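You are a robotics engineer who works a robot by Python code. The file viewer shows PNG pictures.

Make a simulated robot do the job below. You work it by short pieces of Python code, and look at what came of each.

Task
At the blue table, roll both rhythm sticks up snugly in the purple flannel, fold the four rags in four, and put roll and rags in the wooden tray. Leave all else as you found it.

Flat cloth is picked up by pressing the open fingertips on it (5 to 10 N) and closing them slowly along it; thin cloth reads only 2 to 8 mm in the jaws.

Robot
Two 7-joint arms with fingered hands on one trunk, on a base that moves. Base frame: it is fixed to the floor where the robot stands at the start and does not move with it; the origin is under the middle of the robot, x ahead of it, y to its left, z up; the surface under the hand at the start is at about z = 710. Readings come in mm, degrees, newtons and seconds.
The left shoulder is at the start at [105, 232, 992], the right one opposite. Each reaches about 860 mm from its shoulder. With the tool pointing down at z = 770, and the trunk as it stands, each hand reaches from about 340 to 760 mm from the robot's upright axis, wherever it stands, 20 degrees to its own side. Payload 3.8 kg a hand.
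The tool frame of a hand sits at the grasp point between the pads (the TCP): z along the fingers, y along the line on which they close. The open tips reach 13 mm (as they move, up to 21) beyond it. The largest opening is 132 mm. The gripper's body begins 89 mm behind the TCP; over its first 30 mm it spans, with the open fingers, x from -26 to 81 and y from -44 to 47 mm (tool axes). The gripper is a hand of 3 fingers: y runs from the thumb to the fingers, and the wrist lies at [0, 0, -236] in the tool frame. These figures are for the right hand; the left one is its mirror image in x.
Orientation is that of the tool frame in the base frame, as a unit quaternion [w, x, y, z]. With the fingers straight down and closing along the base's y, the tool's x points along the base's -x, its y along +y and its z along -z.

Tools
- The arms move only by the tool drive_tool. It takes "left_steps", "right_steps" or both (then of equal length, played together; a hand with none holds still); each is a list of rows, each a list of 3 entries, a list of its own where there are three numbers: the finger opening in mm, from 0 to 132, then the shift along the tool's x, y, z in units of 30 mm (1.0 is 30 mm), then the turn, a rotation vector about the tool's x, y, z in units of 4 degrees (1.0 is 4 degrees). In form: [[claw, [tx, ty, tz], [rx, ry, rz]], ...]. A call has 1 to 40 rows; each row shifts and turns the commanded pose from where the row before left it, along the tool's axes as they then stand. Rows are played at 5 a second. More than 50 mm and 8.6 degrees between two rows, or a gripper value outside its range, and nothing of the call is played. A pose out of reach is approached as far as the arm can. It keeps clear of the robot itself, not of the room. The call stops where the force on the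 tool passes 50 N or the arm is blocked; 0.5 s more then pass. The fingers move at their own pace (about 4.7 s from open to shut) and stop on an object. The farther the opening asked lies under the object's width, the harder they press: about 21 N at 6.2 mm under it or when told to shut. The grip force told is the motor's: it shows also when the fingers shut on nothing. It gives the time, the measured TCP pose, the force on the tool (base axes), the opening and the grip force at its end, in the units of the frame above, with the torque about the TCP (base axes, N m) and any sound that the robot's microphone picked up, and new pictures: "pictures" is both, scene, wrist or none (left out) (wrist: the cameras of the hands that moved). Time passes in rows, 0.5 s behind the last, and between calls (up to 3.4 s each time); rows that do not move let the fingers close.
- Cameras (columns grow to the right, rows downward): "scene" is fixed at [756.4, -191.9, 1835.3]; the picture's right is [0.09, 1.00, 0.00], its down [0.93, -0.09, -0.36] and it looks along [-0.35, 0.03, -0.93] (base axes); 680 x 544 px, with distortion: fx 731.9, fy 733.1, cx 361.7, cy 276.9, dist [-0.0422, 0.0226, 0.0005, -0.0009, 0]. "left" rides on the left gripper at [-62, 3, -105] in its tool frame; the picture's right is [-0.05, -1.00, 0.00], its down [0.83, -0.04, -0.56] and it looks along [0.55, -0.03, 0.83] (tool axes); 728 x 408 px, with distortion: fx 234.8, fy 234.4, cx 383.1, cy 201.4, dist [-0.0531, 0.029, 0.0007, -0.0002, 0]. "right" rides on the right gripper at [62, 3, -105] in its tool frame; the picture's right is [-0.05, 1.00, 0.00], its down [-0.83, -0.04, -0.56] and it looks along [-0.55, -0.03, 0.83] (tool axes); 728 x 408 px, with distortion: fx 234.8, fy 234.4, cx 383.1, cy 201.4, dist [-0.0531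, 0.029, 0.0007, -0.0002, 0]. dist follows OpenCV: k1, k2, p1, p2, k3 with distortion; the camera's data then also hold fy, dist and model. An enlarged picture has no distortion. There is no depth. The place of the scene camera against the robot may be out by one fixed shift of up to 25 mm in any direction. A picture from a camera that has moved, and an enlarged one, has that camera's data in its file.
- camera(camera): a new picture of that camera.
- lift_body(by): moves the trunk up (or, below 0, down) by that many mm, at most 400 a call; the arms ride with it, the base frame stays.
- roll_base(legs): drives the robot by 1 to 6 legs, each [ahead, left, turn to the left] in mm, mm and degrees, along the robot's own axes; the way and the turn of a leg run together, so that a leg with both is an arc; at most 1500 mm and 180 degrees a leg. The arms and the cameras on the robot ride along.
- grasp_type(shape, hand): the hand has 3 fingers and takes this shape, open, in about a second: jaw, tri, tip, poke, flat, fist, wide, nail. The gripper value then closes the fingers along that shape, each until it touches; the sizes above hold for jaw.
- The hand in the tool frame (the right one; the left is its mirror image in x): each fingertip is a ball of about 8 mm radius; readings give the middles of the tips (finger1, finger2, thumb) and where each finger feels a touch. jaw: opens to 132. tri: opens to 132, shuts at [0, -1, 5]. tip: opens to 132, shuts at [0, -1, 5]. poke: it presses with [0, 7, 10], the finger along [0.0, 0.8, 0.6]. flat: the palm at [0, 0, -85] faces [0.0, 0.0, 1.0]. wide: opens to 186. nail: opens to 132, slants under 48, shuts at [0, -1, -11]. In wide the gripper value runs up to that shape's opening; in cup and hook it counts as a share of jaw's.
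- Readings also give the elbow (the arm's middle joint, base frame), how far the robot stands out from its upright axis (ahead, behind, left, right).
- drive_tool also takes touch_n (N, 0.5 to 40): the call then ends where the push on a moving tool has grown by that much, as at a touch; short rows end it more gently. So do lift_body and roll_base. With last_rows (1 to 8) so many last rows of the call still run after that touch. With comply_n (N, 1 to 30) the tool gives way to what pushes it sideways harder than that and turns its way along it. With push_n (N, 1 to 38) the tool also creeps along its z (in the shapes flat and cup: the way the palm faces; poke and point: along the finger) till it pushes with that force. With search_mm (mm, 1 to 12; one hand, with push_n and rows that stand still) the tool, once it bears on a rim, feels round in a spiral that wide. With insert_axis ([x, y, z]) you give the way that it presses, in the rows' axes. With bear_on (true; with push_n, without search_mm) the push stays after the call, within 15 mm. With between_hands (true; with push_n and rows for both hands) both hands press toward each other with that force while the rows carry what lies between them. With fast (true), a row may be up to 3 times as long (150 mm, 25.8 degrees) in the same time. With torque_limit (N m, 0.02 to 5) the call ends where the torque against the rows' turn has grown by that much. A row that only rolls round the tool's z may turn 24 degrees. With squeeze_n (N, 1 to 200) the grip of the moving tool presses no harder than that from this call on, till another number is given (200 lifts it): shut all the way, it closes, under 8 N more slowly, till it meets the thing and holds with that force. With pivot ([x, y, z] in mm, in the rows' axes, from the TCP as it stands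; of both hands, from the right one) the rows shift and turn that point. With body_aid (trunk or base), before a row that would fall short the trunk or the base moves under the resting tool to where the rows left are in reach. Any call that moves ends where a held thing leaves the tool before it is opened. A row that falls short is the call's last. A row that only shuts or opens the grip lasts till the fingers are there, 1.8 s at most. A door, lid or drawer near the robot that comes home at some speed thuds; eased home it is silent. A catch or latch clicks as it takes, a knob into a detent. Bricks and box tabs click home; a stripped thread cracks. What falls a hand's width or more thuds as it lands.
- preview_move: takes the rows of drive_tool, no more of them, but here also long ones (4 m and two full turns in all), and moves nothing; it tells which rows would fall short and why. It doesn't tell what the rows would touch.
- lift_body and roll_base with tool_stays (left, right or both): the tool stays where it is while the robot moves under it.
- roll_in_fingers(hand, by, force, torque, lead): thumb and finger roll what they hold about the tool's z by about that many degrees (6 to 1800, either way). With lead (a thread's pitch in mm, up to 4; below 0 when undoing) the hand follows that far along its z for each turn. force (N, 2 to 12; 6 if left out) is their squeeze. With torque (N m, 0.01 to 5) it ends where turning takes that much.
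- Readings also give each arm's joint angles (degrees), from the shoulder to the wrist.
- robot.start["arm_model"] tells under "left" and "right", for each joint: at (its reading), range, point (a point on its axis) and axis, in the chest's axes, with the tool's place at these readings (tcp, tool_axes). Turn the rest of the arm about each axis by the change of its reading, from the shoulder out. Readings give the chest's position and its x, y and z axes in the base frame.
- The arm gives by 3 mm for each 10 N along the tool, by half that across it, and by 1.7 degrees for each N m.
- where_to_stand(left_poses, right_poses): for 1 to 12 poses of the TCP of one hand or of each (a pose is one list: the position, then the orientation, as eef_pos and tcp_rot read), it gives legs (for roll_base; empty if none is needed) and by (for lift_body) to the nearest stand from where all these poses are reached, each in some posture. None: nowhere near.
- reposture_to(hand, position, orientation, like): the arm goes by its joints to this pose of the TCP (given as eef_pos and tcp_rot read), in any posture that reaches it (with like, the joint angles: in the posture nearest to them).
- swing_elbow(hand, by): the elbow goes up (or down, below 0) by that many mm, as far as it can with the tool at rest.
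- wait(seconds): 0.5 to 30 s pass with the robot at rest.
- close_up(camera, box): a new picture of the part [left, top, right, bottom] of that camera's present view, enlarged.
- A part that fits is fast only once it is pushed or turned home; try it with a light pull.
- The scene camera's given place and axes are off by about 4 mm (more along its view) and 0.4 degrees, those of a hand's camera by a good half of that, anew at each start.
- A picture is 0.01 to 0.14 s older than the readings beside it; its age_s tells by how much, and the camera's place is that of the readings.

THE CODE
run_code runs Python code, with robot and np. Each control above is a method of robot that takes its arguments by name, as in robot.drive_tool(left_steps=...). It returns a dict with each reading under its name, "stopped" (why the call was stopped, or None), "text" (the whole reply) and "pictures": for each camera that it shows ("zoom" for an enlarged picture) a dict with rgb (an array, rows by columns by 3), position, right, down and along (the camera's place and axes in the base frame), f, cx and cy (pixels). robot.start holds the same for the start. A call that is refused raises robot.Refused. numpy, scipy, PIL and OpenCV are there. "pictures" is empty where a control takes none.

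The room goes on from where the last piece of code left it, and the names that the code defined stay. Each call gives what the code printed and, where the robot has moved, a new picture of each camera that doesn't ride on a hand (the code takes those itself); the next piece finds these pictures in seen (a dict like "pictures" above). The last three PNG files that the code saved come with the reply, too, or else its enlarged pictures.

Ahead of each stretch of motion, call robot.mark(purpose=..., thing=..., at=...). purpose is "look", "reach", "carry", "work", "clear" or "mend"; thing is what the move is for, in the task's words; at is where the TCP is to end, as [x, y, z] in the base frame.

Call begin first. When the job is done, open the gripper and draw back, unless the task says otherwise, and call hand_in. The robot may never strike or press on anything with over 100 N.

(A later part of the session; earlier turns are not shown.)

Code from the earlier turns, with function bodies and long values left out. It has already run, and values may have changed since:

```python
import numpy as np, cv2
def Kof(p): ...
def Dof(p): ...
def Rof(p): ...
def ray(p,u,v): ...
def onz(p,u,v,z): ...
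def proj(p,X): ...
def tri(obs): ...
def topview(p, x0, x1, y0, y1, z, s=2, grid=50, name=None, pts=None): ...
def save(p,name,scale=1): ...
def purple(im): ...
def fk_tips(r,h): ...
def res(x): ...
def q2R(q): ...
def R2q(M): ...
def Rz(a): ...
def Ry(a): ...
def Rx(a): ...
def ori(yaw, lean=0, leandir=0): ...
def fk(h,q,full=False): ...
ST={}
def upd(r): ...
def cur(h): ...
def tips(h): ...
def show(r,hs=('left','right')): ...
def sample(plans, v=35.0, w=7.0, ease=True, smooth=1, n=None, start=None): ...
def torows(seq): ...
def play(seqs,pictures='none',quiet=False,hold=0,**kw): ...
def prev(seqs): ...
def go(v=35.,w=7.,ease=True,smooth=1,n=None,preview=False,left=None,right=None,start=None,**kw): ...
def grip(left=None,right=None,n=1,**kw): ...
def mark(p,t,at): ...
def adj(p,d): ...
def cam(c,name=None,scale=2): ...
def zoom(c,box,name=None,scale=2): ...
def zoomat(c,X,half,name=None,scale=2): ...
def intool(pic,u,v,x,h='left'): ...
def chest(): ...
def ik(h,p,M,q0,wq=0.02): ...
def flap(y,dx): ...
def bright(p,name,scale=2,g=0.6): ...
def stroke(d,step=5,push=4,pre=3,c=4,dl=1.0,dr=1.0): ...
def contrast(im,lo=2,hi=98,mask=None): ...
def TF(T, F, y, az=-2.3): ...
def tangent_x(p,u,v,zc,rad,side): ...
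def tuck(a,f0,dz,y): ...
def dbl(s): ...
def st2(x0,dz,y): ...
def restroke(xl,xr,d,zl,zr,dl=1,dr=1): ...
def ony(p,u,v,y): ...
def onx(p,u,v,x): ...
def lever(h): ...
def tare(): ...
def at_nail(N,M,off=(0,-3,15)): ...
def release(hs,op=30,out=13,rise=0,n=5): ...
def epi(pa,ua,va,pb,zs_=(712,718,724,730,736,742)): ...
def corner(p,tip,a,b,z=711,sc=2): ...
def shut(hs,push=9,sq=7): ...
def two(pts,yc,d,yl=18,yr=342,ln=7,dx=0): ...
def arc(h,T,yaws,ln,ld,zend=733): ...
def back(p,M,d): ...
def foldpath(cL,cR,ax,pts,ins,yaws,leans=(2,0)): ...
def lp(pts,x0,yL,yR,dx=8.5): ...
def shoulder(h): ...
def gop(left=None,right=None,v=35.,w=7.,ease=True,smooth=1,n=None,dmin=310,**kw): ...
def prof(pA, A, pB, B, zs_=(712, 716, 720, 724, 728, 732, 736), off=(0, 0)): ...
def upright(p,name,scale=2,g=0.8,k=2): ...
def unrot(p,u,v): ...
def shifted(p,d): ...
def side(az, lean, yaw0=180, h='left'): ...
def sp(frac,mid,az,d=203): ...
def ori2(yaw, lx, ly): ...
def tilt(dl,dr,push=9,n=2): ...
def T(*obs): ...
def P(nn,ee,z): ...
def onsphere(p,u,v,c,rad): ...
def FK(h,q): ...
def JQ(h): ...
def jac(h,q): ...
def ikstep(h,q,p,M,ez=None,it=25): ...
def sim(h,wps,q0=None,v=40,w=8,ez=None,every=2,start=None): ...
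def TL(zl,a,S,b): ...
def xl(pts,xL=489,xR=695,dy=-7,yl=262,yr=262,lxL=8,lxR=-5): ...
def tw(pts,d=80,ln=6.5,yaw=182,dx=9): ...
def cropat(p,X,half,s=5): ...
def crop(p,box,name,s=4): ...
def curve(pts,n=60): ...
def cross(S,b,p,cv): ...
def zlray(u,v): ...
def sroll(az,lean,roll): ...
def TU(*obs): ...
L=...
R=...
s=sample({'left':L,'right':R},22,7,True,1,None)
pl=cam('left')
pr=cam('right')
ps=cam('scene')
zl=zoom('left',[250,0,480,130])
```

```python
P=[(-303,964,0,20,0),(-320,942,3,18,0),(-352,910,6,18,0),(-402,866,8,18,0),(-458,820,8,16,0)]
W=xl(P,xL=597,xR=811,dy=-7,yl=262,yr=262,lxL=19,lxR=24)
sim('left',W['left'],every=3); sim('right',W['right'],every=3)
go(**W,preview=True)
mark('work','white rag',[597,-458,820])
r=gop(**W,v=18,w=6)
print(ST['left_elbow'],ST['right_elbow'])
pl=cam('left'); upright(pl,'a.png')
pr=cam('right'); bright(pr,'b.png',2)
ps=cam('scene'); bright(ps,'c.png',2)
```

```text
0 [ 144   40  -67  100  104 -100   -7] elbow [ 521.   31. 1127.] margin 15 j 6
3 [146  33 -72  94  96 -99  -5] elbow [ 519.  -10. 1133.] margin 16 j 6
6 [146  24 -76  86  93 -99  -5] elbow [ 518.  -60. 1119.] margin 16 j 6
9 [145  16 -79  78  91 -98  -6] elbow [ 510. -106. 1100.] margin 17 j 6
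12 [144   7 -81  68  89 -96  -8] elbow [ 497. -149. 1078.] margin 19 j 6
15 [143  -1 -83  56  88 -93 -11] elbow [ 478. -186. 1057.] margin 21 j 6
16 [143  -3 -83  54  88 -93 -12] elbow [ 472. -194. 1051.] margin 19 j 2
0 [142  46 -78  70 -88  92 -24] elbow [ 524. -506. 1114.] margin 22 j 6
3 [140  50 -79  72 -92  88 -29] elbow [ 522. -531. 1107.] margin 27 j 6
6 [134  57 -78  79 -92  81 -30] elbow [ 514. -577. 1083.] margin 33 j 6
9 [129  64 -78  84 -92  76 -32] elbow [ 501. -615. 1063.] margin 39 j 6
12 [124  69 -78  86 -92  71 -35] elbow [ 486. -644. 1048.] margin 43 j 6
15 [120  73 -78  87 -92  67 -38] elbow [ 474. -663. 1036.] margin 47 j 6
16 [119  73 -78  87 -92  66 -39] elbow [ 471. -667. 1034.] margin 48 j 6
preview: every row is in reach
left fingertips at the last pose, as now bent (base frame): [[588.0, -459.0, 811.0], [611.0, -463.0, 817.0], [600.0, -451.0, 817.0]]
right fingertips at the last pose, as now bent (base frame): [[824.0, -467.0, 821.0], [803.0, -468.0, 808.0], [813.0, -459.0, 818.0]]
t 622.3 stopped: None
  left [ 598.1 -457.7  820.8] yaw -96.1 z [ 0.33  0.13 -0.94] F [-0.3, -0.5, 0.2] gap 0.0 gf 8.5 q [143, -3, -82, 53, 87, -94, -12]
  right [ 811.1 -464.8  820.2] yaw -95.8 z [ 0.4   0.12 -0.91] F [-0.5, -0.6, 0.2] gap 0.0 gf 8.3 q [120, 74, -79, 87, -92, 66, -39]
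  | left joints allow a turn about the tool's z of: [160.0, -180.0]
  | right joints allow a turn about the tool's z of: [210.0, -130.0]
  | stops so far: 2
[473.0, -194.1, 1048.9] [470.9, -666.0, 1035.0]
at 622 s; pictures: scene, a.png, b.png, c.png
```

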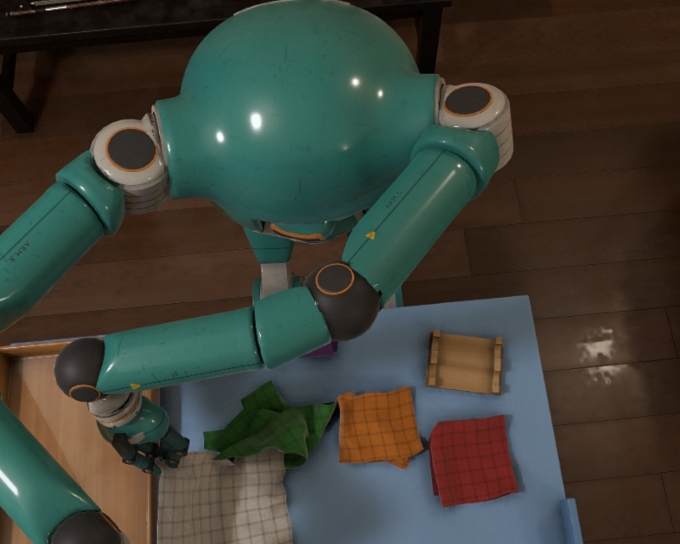

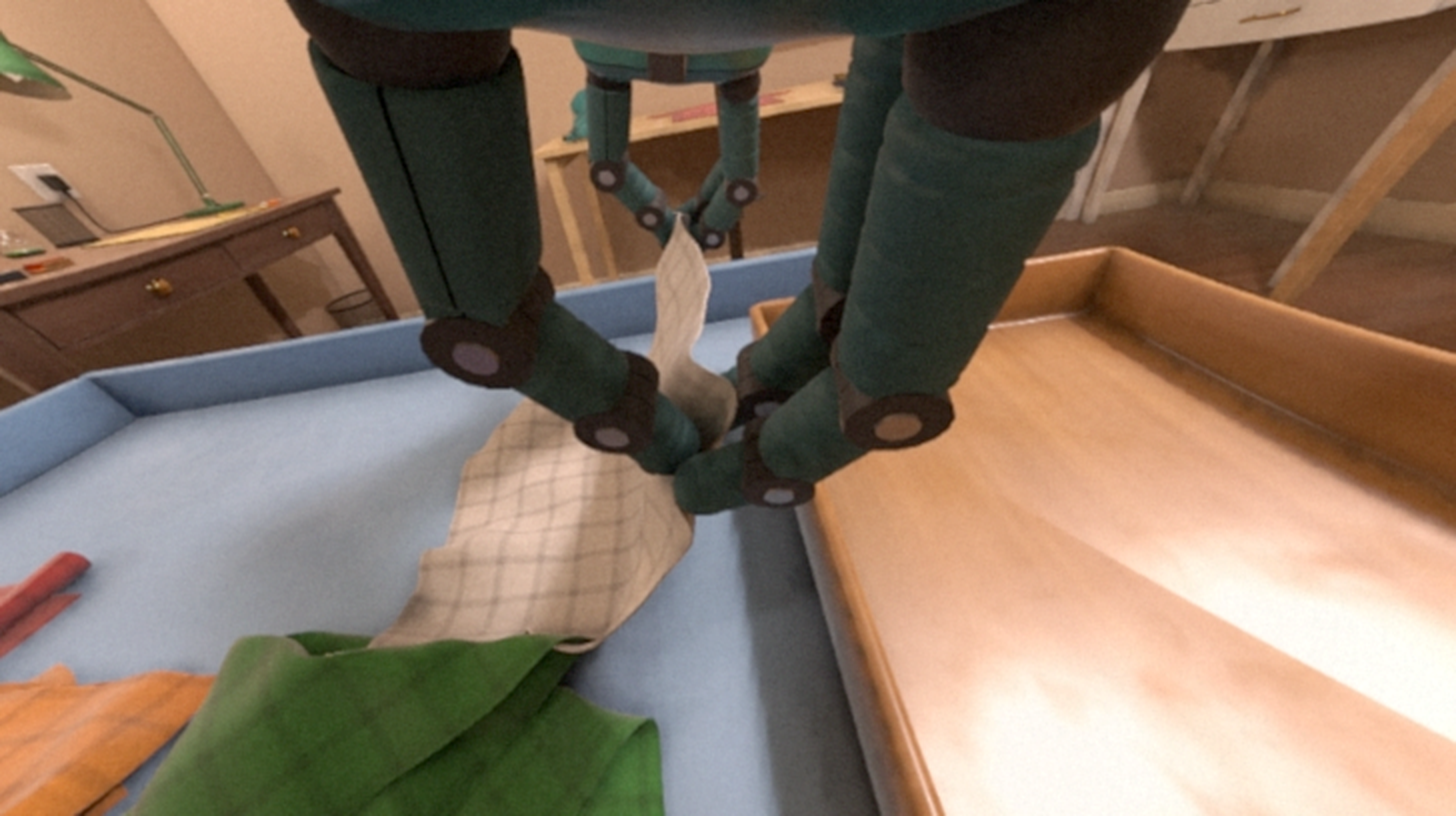

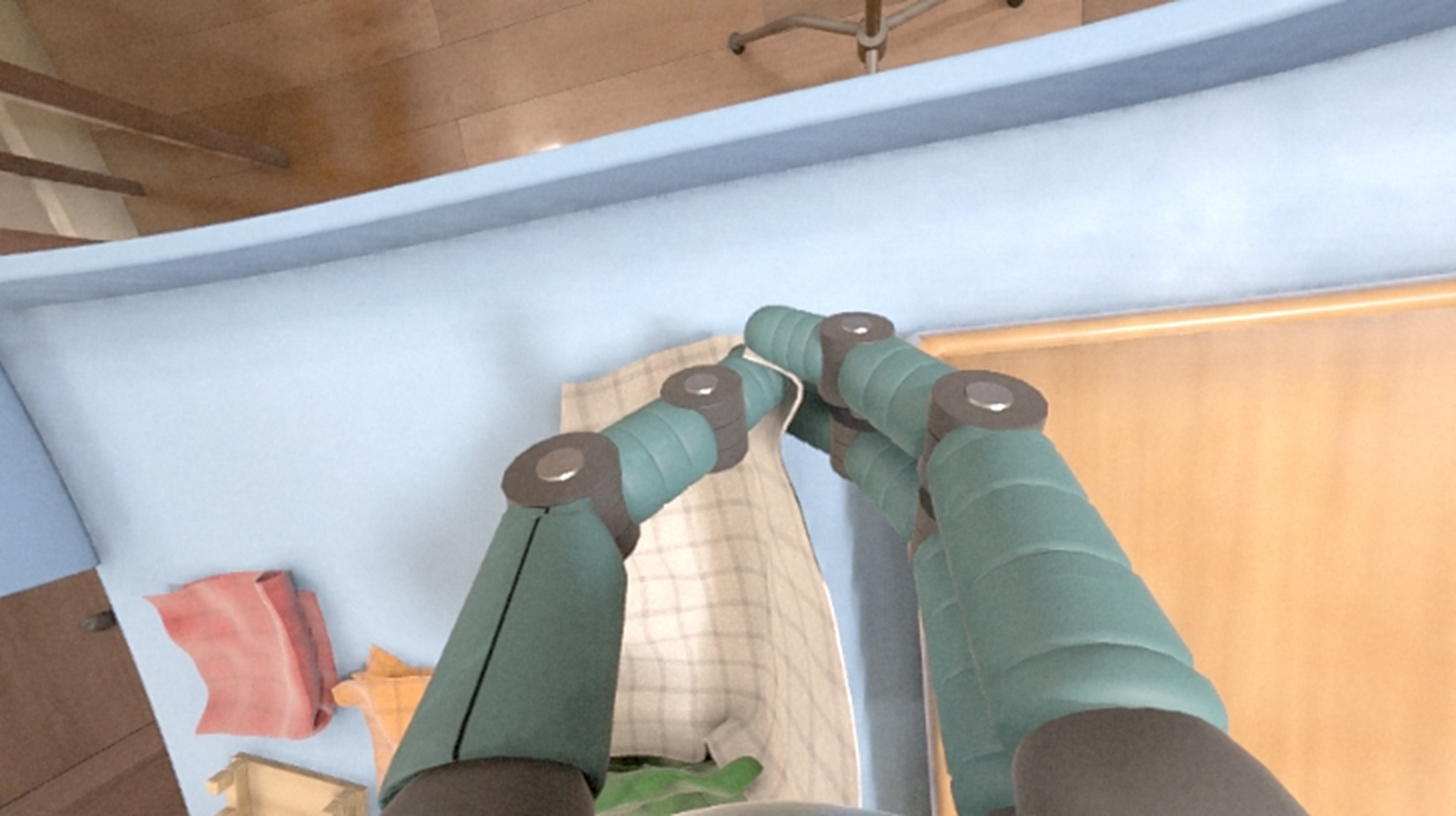

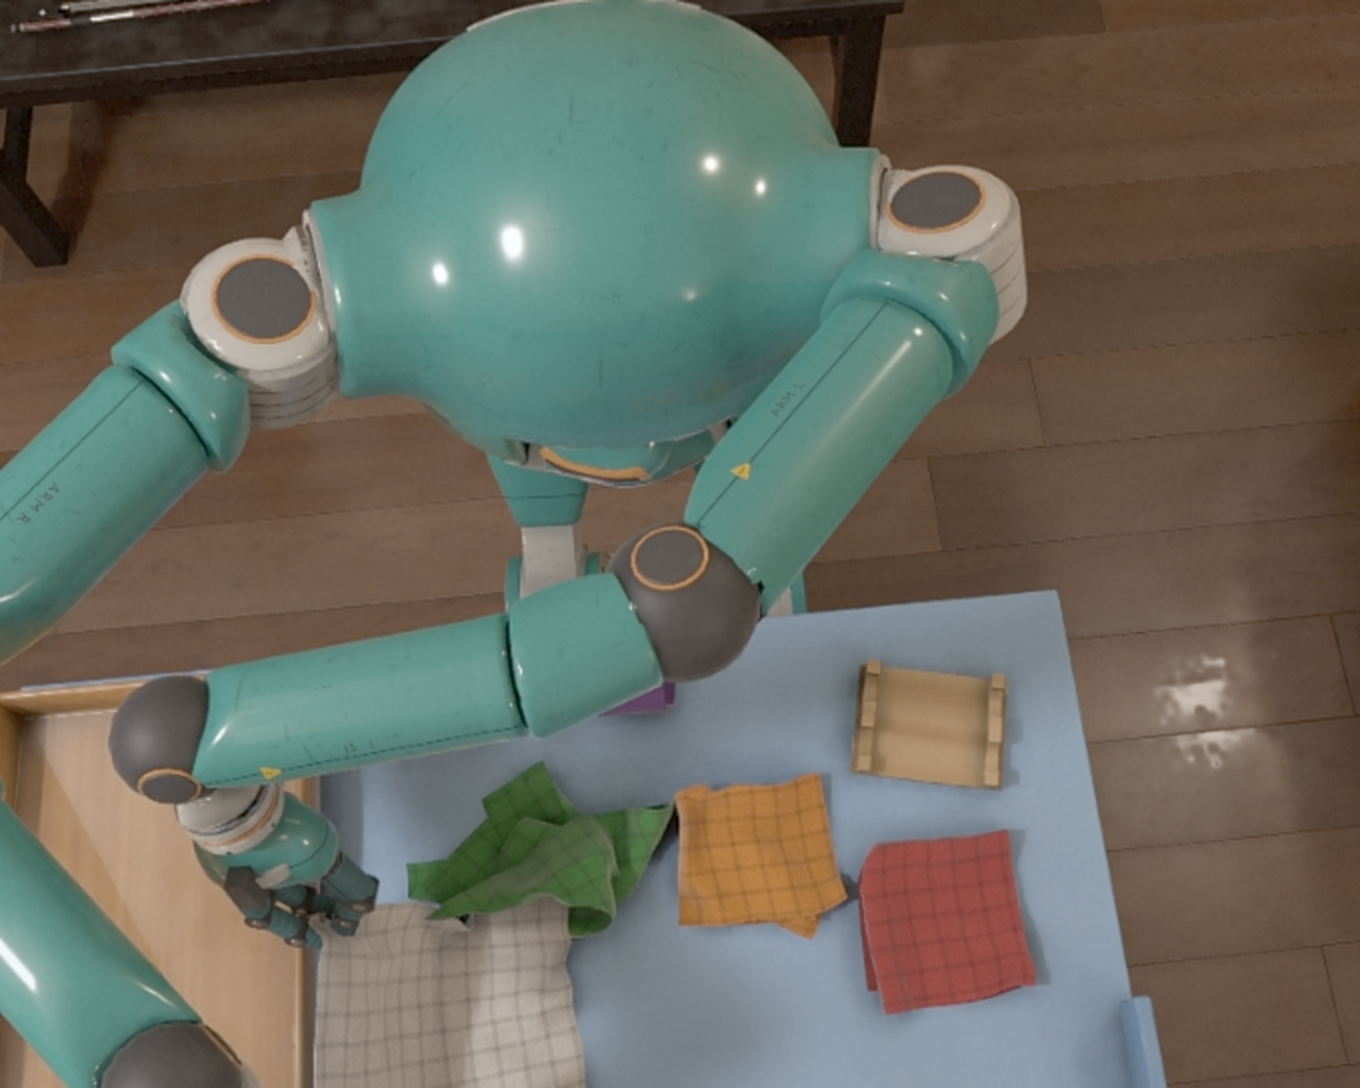

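```python
print('C3 right-told',onz(pr,562/2,384/2,713))
for u,v in [(568,908),(570,960),(578,1030),(583,1085)]: print(onz(ps,u/2,v/2,715).round(1))
zs=zoom('scene',[190,400,330,512],'a.png')
topview(pr,550,870,-520,-200,712,s=2.5,grid=50,name='b.png')
zl=zoom('left',[400,40,620,240]); upright(zl,'c.png')
```

```text
C3 right-told [ 809.4865988  -327.83166703  713.        ]
[ 591.9 -301.1  715. ]
[ 630.  -302.1  715. ]
[ 680.3 -299.7  715. ]
[ 718.8 -298.7  715. ]
at 622 s; pictures: a.png, b.png, c.png
```

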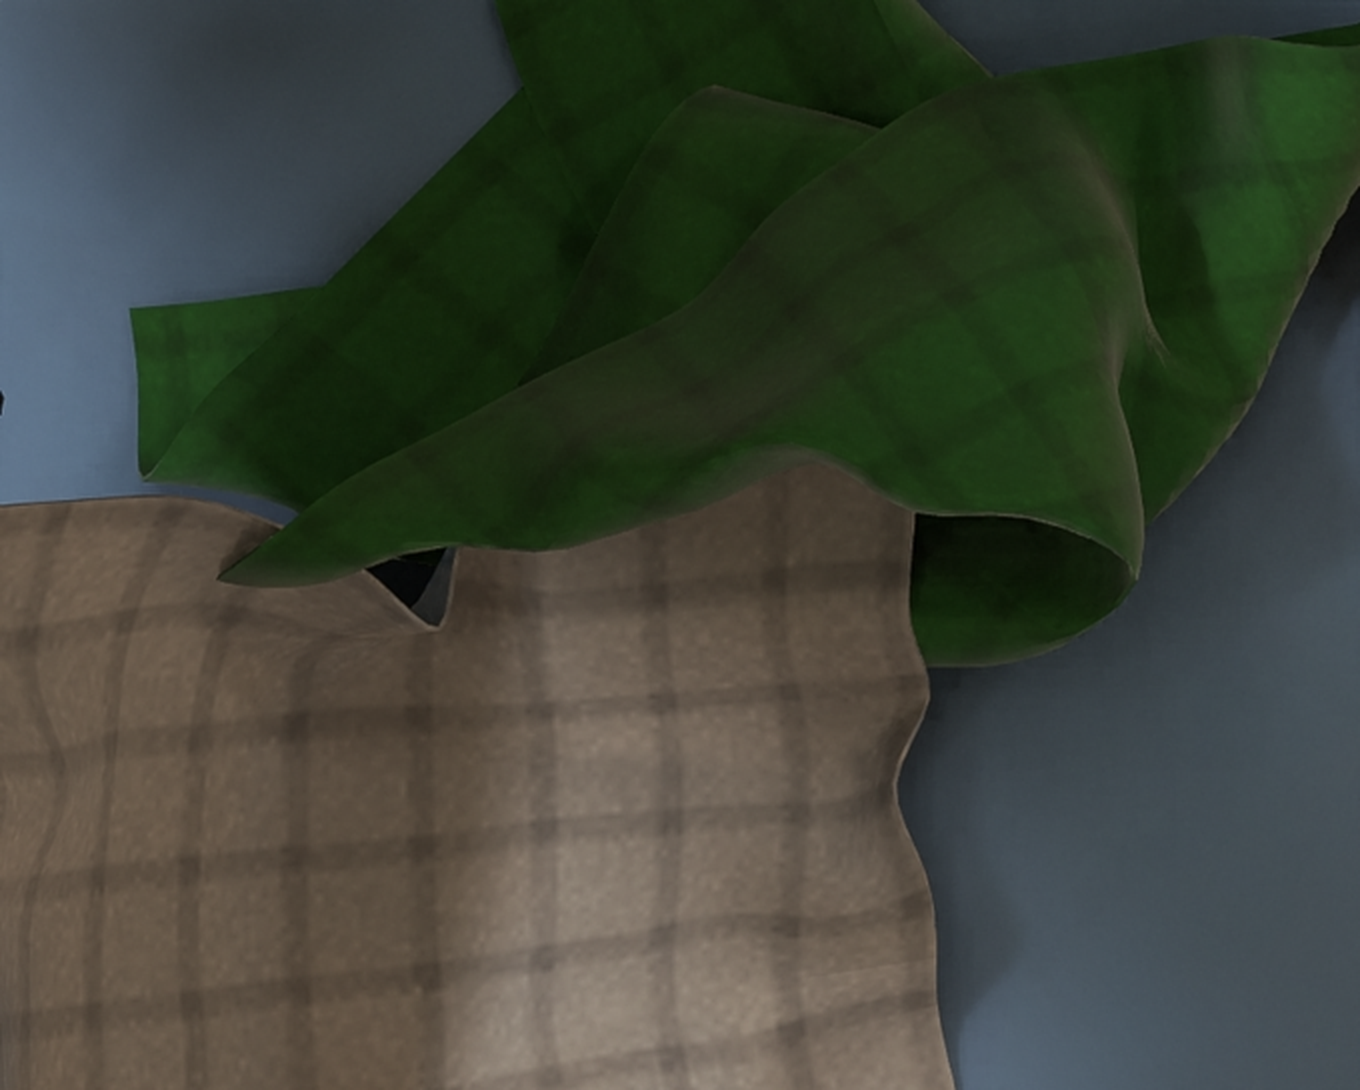

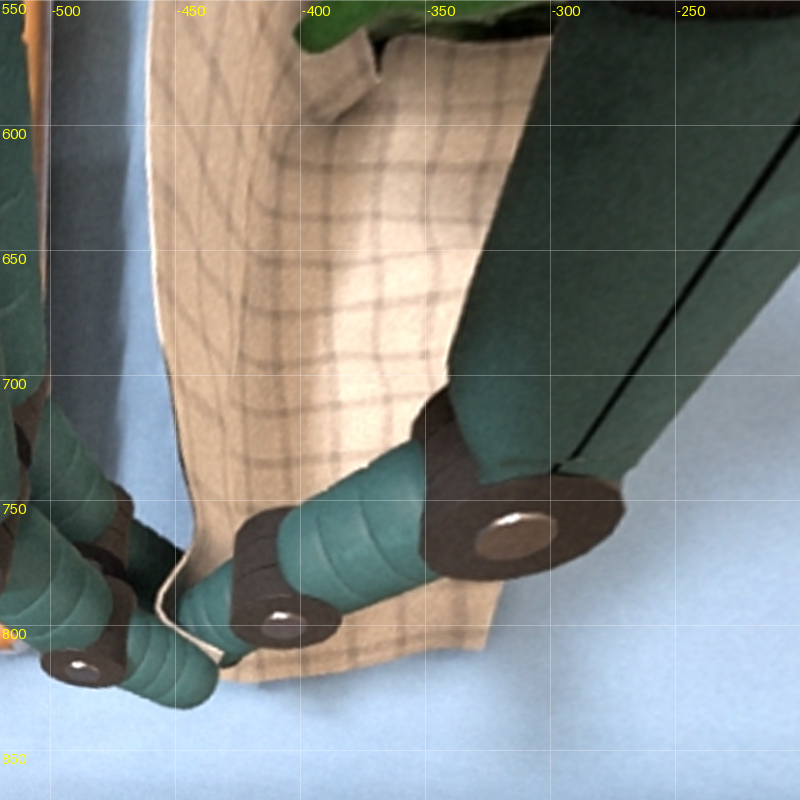

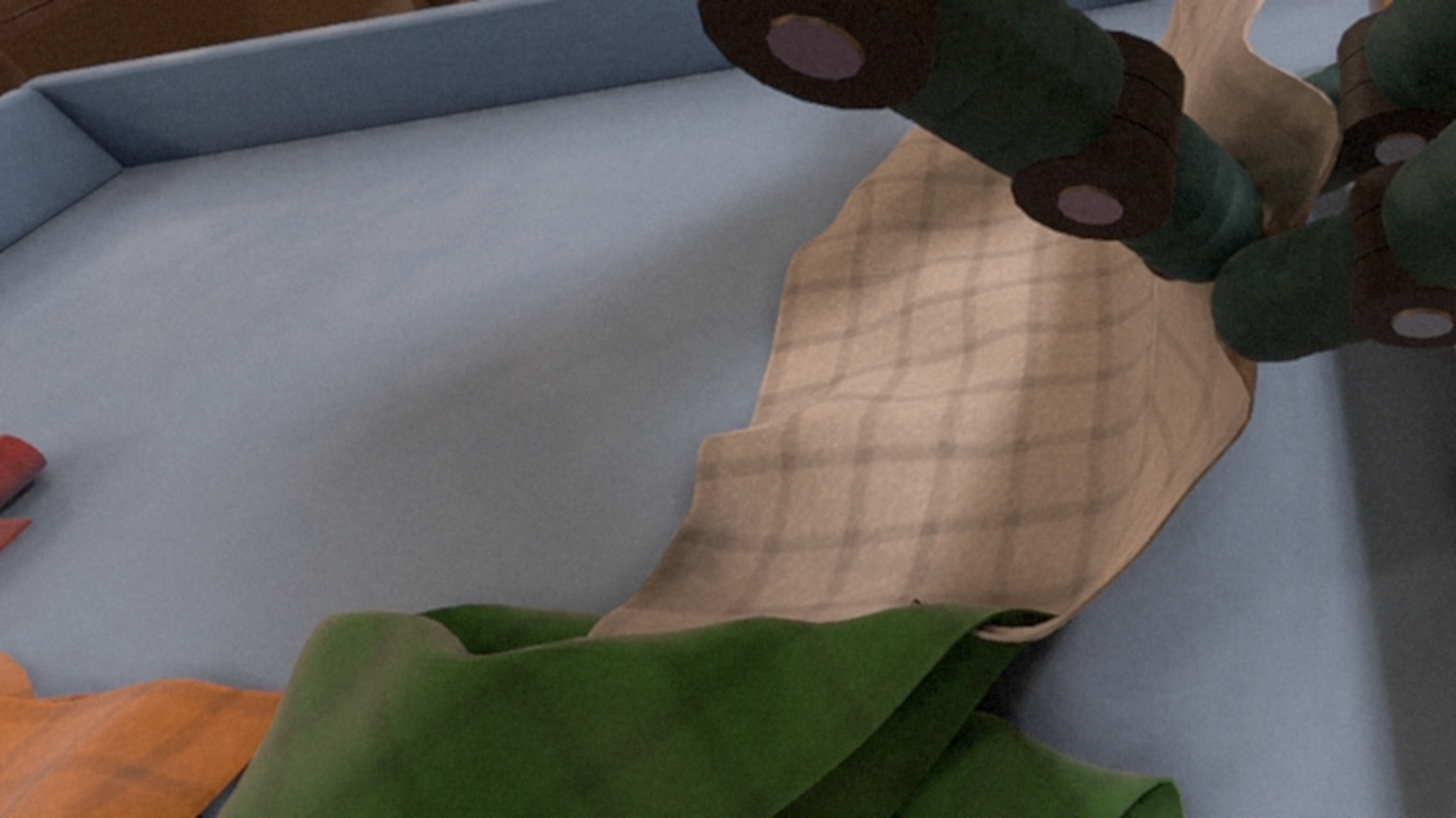

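```python
P=[(-446,810,4,12,0,-8,594),(-418,805,-4,14,0,-10,591),(-382,784,-15,14,0,-12,589),(-349,760,-25,12,-1,-15,588),(-321,739,-30,8,-3,-17,587)]
W=dict(left=[((x,y,z),ori2(262,16,ln),0,v) for y,z,ln,v,dz,dy,x in P],right=[((x+214,y+dy,z+dz),ori2(262,22,ln),0,v) for y,z,ln,v,dz,dy,x in P])
sim('left',W['left'],every=3); sim('right',W['right'],every=3)
go(**W,preview=True)
mark('work','white rag',[587,-321,739])
r=gop(**W,v=14,w=5)
print(ST['left_elbow'],ST['right_elbow'])
pl=cam('left'); upright(pl,'a.png')
pr=cam('right'); bright(pr,'b.png',2)
ps=cam('scene'); bright(ps,'c.png',2)
```

```text
0 [143  -3 -82  54  87 -94 -12] elbow [ 473. -194. 1049.] margin 19 j 2
3 [138   8 -80  72  86 -88  -5] elbow [ 512. -134. 1045.] margin 27 j 6
6 [132  22 -80  93  80 -79   3] elbow [ 542.  -56. 1031.] margin 36 j 6
9 [125  32 -79 105  73 -70   6] elbow [ 551.    9. 1007.] margin 38 j 4
12 [119  40 -79 113  68 -63   7] elbow [549.  57. 984.] margin 31 j 4
15 [116  44 -80 116  65 -59   7] elbow [543.  86. 970.] margin 27 j 4
16 [115  45 -80 117  64 -59   7] elbow [541.  91. 967.] margin 26 j 4
0 [120  74 -79  87 -92  66 -39] elbow [ 471. -666. 1035.] margin 48 j 6
3 [123  67 -83  87 -98  73 -31] elbow [ 495. -634. 1037.] margin 42 j 6
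6 [ 126   56  -88   85 -104   81  -23] elbow [ 524. -581. 1036.] margin 34 j 6
9 [ 127   46  -92   79 -108   87  -19] elbow [ 543. -526. 1026.] margin 28 j 6
12 [ 126   38  -94   73 -109   89  -18] elbow [ 550. -487. 1014.] margin 25 j 6
15 [ 126   33  -96   68 -110   91  -18] elbow [ 552. -461. 1003.] margin 24 j 6
preview: every row is in reach
left fingertips at the last pose, as now bent (base frame): [[576.0, -327.0, 732.0], [599.0, -329.0, 739.0], [589.0, -318.0, 732.0]]
right fingertips at the last pose, as now bent (base frame): [[814.0, -340.0, 739.0], [791.0, -345.0, 729.0], [804.0, -335.0, 732.0]]
t 626.2 stopped: None
  left [ 586.7 -320.6  739.2] yaw -102.8 z [ 0.24 -0.49 -0.84] F [0.3, -0.5, 0.1] gap 0.0 gf 7.8 q [115, 45, -80, 117, 64, -58, 7]
  right [ 801.7 -337.6  736.9] yaw -103.4 z [ 0.33 -0.46 -0.82] F [-0.5, -0.2, 1.0] gap 0.0 gf 8.1 q [125, 34, -95, 68, -110, 91, -18]
  | left joints allow a turn about the tool's z of: [320.0, -220.0]
  | right joints allow a turn about the tool's z of: [210.0, -150.0]
  | stops so far: 2
[541.0, 91.9, 969.9] [552.0, -462.1, 1002.9]
at 626 s; pictures: scene, a.png, b.png, c.png
```

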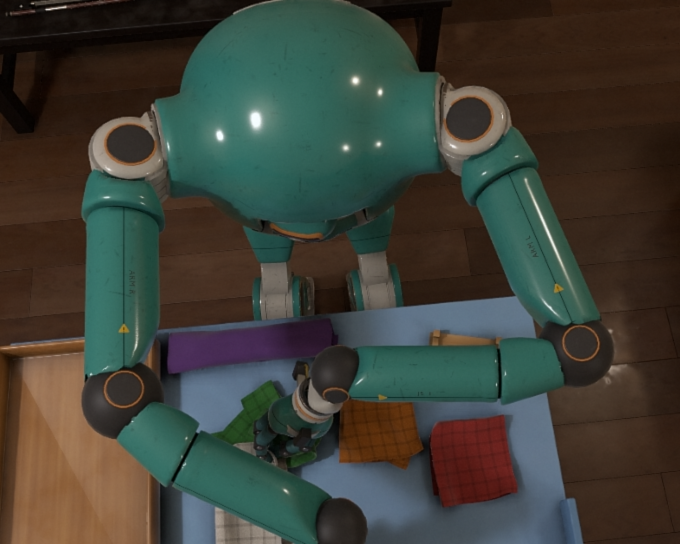

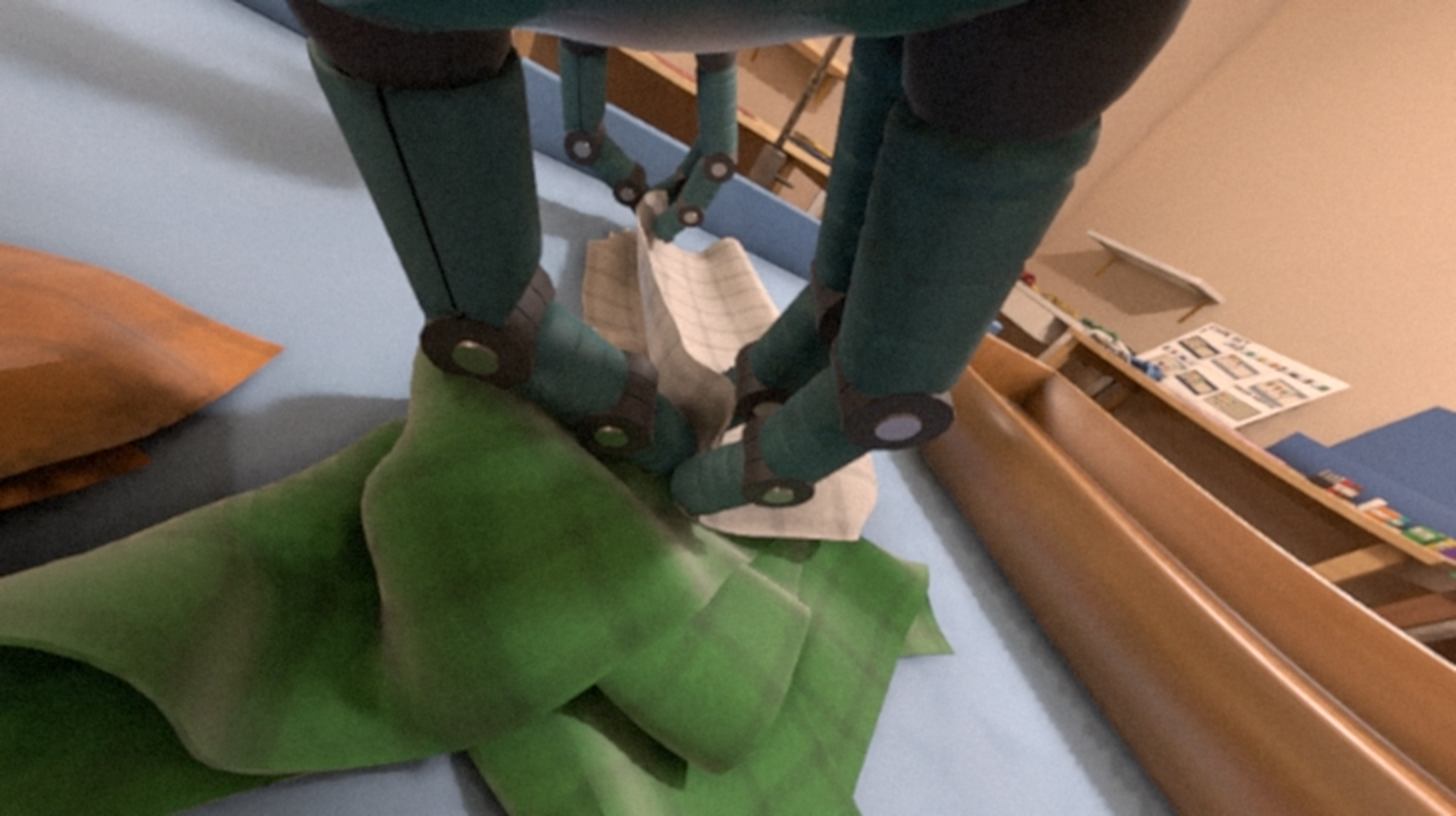

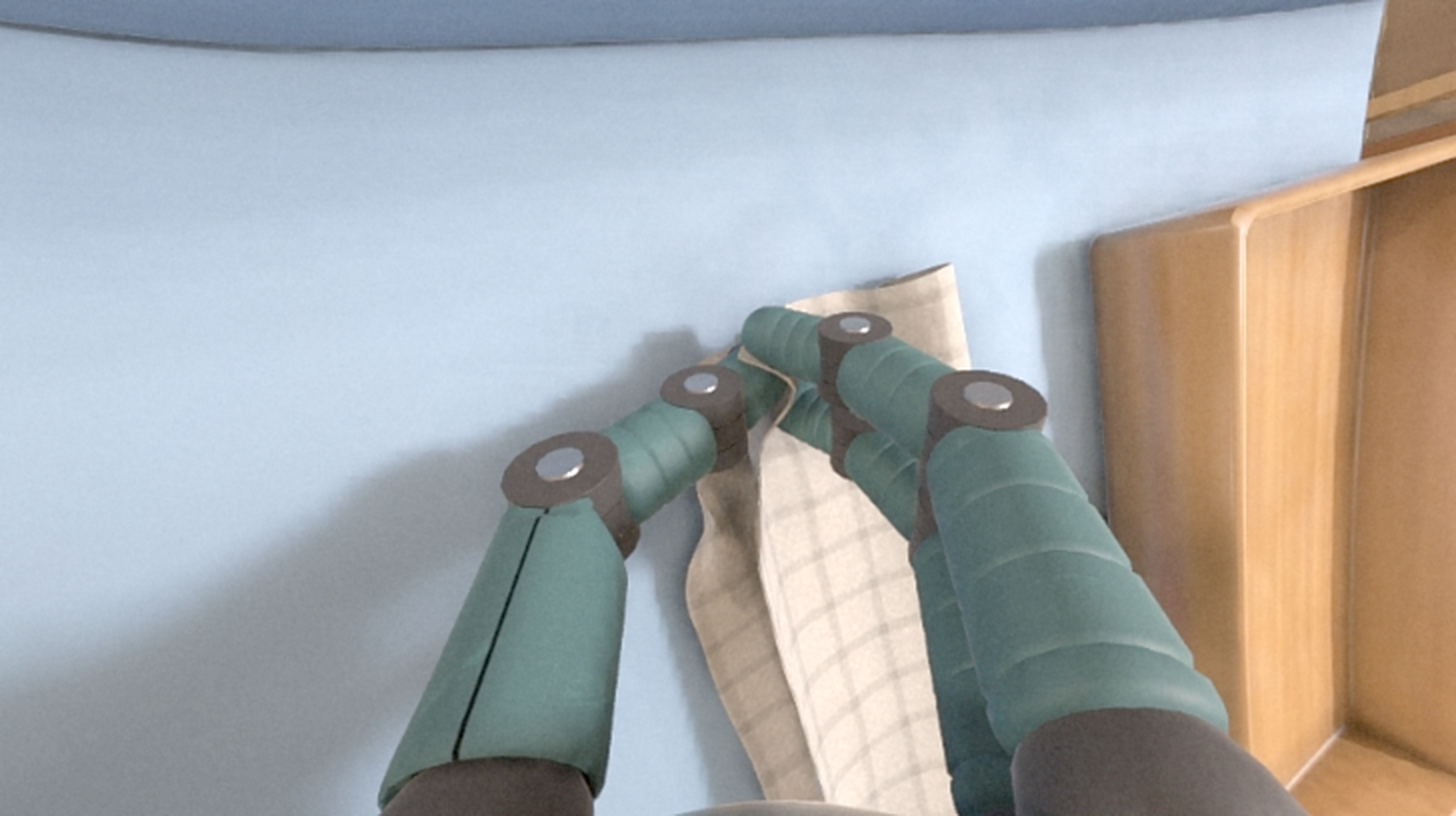

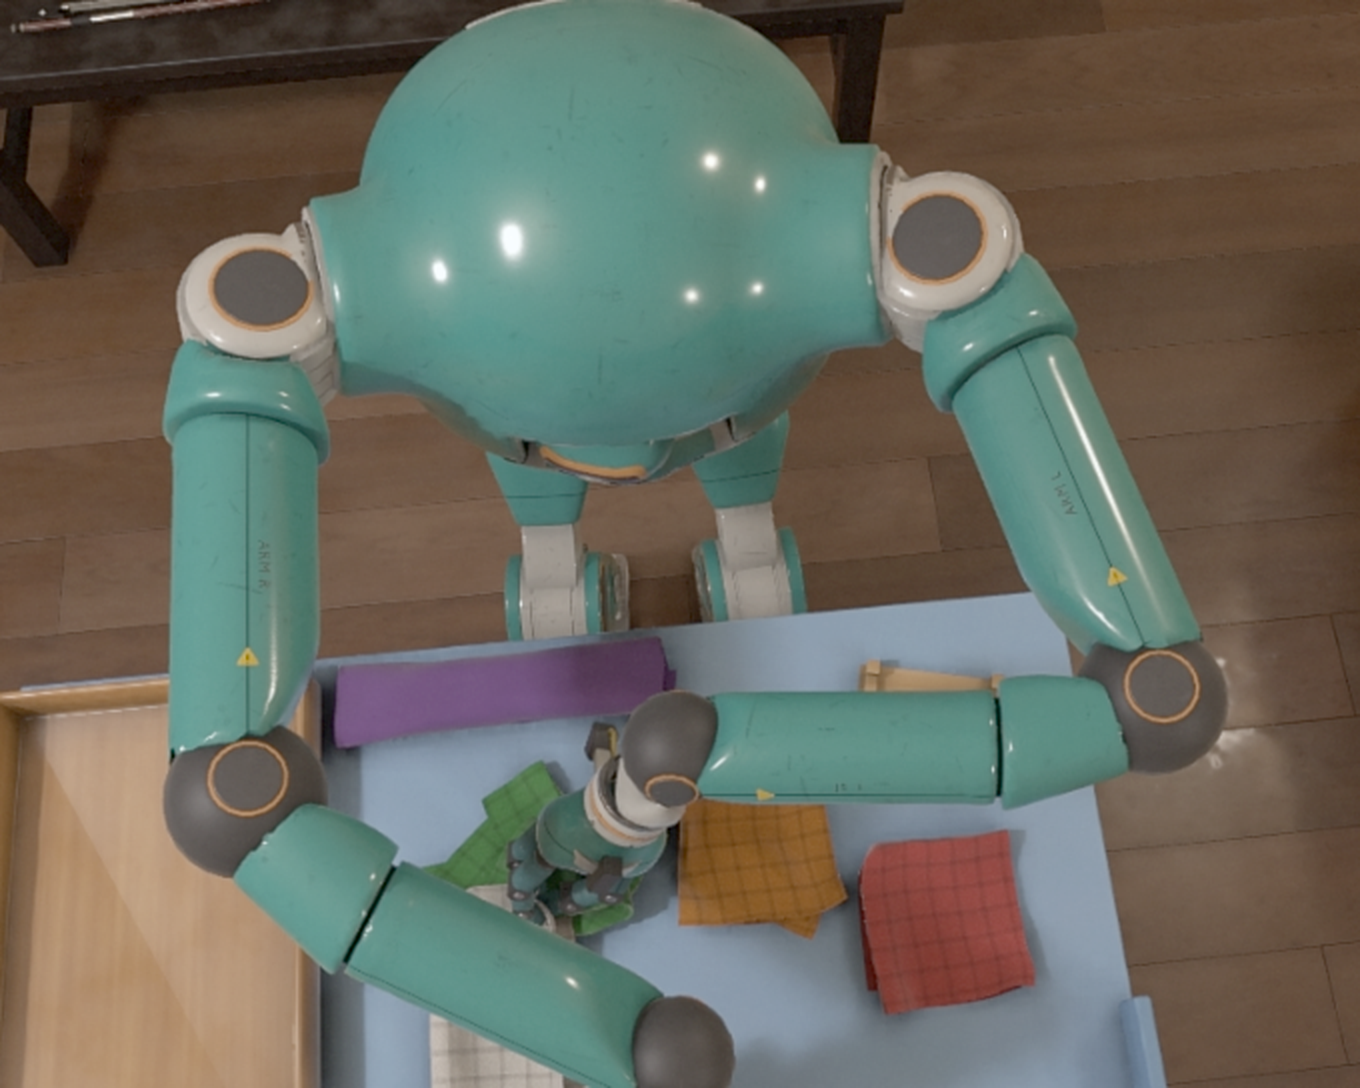

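```python
print('fold',onz(ps,430/2,1030/2,716).round(),onz(ps,432/2,1080/2,716).round(),'bottom',onz(ps,562/2,1080/2,713).round())
print('right: fold far',onz(pr,950/2,264/2,716).round(),'bottom edge',[onz(pr,u/2,v/2,713).round() for u,v in[(700,362),(697,490),(688,590),(720,700),(765,798)]])
zs=zoom('scene',[190,470,310,544],'a.png')
topview(pr,600,870,-500,-230,714,s=3,grid=50,name='b.png')
```

```text
fold [ 669. -408.  716.] [ 704. -407.  716.] bottom [ 714. -314.  713.]
right: fold far [ 815. -425.  716.] bottom edge [array([ 808., -328.,  713.]), array([ 772., -315.,  713.]), array([ 742., -303.,  713.]), array([ 700., -300.,  713.]), array([ 653., -303.,  713.])]
at 626 s; pictures: a.png, b.png
```

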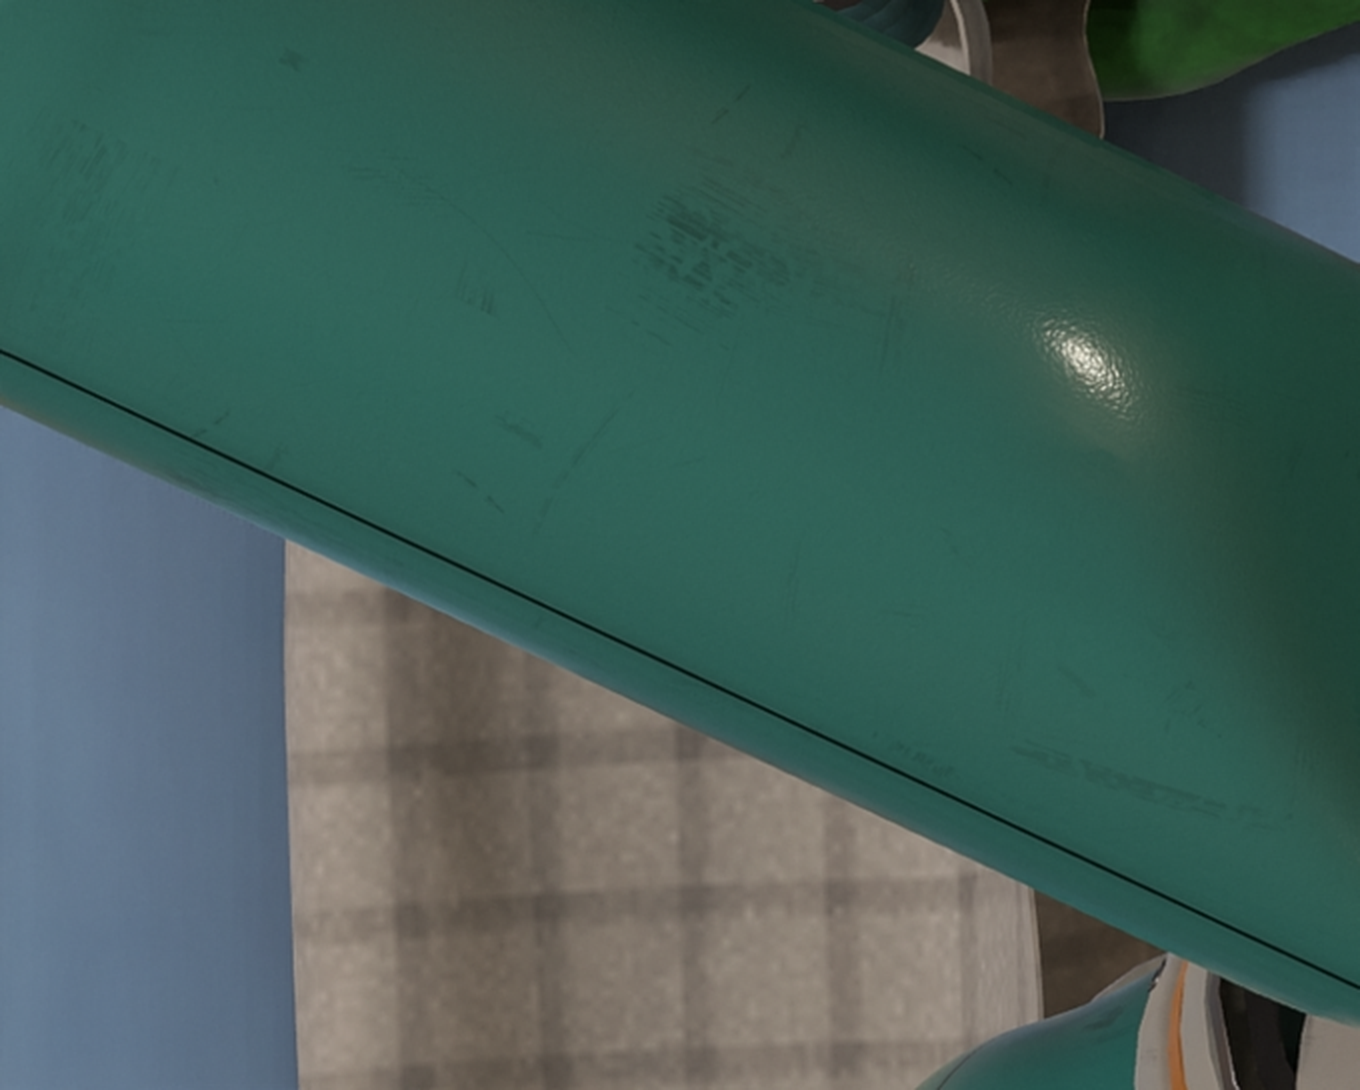

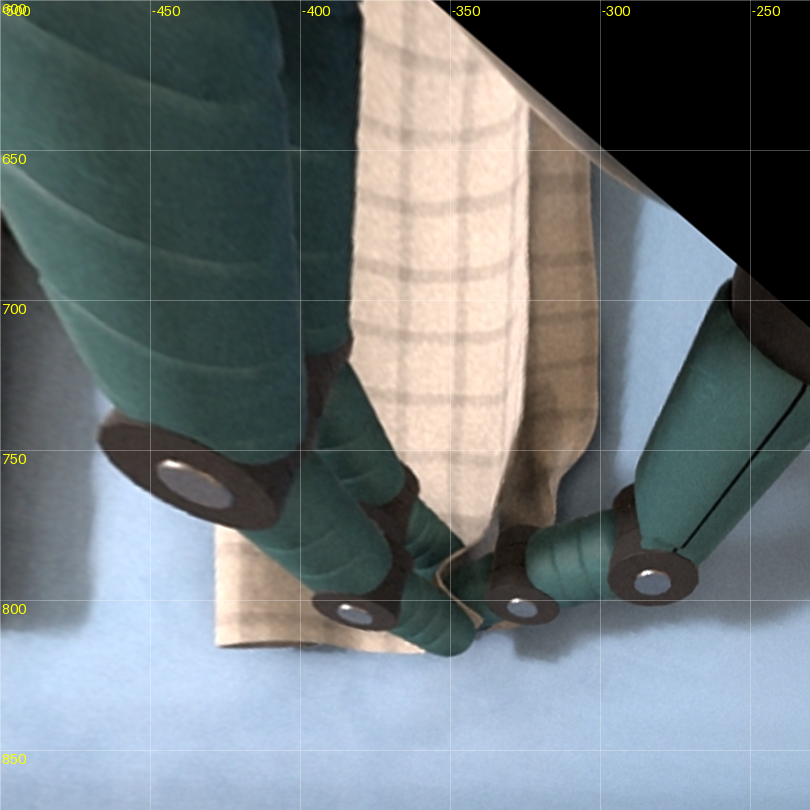

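```python
ML,MR=cur('left')[1],cur('right')[1]
ML=ori2(262,16,-30); MR=ori2(262,22,-30)
L=[((587,-297,752),ML,22,10),((588,-282,783),ori2(258,14,-26),24,20),((606,-243,806),ori2(228,6,-15),38,25),((647,-203,815),ori2(182,-2,-6.3),50,25)]
R=[((801,-313,749),MR,22,10),((800,-299,780),ori2(258,20,-26),24,20),((752,-299,806),ori2(222,10,-8),38,25),((654,-301,816),ori2(182,-1.2,6.3),50,25)]
sim('left',L,every=3); sim('right',R,every=3)
go(left=L,right=R,preview=True)
mark('clear','white rag',[647,-203,815])
r=grip(left=22,right=22,n=1)
r=gop(left=L,right=R,v=25,w=8)
print(ST['left_elbow'],ST['right_elbow'])
pl=cam('left'); upright(pl,'a.png')
pr=cam('right'); bright(pr,'b.png',2)
ps=cam('scene'); bright(ps,'c.png',2)
```

```text
0 [115  45 -80 117  64 -58   7] elbow [541.  91. 970.] margin 27 j 4
3 [115  49 -79 120  66 -58   5] elbow [535. 113. 981.] margin 24 j 4
6 [122  52 -79 118  81 -63 -12] elbow [ 531.  119. 1020.] margin 26 j 4
9 [126  52 -79 110  93 -71 -42] elbow [ 530.  113. 1041.] margin 33 j 4
12 [126  51 -78 102 100 -77 -73] elbow [ 531.  110. 1042.] margin 38 j 6
15 [ 127   49  -78   94  103  -84 -101] elbow [ 535.   99. 1041.] margin 30 j 6
16 [ 127   49  -78   93  103  -85 -106] elbow [ 535.   97. 1041.] margin 29 j 6
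0 [ 125   34  -95   68 -110   91  -18] elbow [ 552. -462. 1003.] margin 24 j 6
3 [ 126   30  -94   64 -109   92  -19] elbow [ 552. -442. 1007.] margin 22 j 6
6 [ 129   32  -89   65 -105   94  -12] elbow [ 550. -448. 1024.] margin 20 j 6
9 [127  39 -82  72 -98  94   7] elbow [ 548. -488. 1029.] margin 20 j 6
12 [125  46 -76  81 -92  94  30] elbow [ 542. -529. 1027.] margin 21 j 6
15 [122  53 -72  91 -84  93  54] elbow [ 531. -568. 1022.] margin 22 j 6
17 [120  57 -70  97 -81  90  66] elbow [ 522. -591. 1019.] margin 24 j 6
preview: every row is in reach
left fingertips at the last pose, as now bent (base frame): [[642.0, -192.0, 808.0], [644.0, -216.0, 809.0], [654.0, -204.0, 810.0]]
right fingertips at the last pose, as now bent (base frame): [[653.0, -311.0, 812.0], [647.0, -287.0, 810.0], [659.0, -299.0, 812.0]]
t 627.1 stopped: None
  left [ 586.7 -321.   739.5] yaw -102.8 z [ 0.24 -0.49 -0.84] F [0.3, -0.5, 0.1] gap 23.5 gf 0.1 q [115, 45, -80, 117, 64, -58, 7]
  right [ 801.7 -337.5  736.8] yaw -103.4 z [ 0.33 -0.46 -0.82] F [-0.4, -0.2, 0.4] gap 23.6 gf 0.1 q [125, 34, -95, 68, -110, 90, -18]
  | left_mean force: [0.32, -0.56, 0.05]
  | right_mean force: [-0.41, -0.22, 0.58]
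  | left joints allow a turn about the tool's z of: [320.0, -220.0]
  | right joints allow a turn about the tool's z of: [210.0, -150.0]
  | stops so far: 2
t 631.0 stopped: None
  left [ 646.9 -203.2  815.1] yaw -178.0 z [-0.04 -0.11 -0.99] F [0.3, -0.4, 0.0] gap 50.0 gf 0.0 q [126, 49, -77, 93, 103, -86, -106]
  right [ 653.4 -300.1  816.5] yaw -178.5 z [-0.02  0.11 -0.99] F [0.0, -0.7, 0.4] gap 49.9 gf 0.1 q [121, 57, -71, 98, -80, 89, 67]
  | left joints allow a turn about the tool's z of: [60.0, -310.0]
  | right joints allow a turn about the tool's z of: [110.0, -240.0]
  | stops so far: 2
[536.0, 97.2, 1038.0] [521.1, -591.0, 1023.0]
at 631 s; pictures: scene, a.png, b.png, c.png
```

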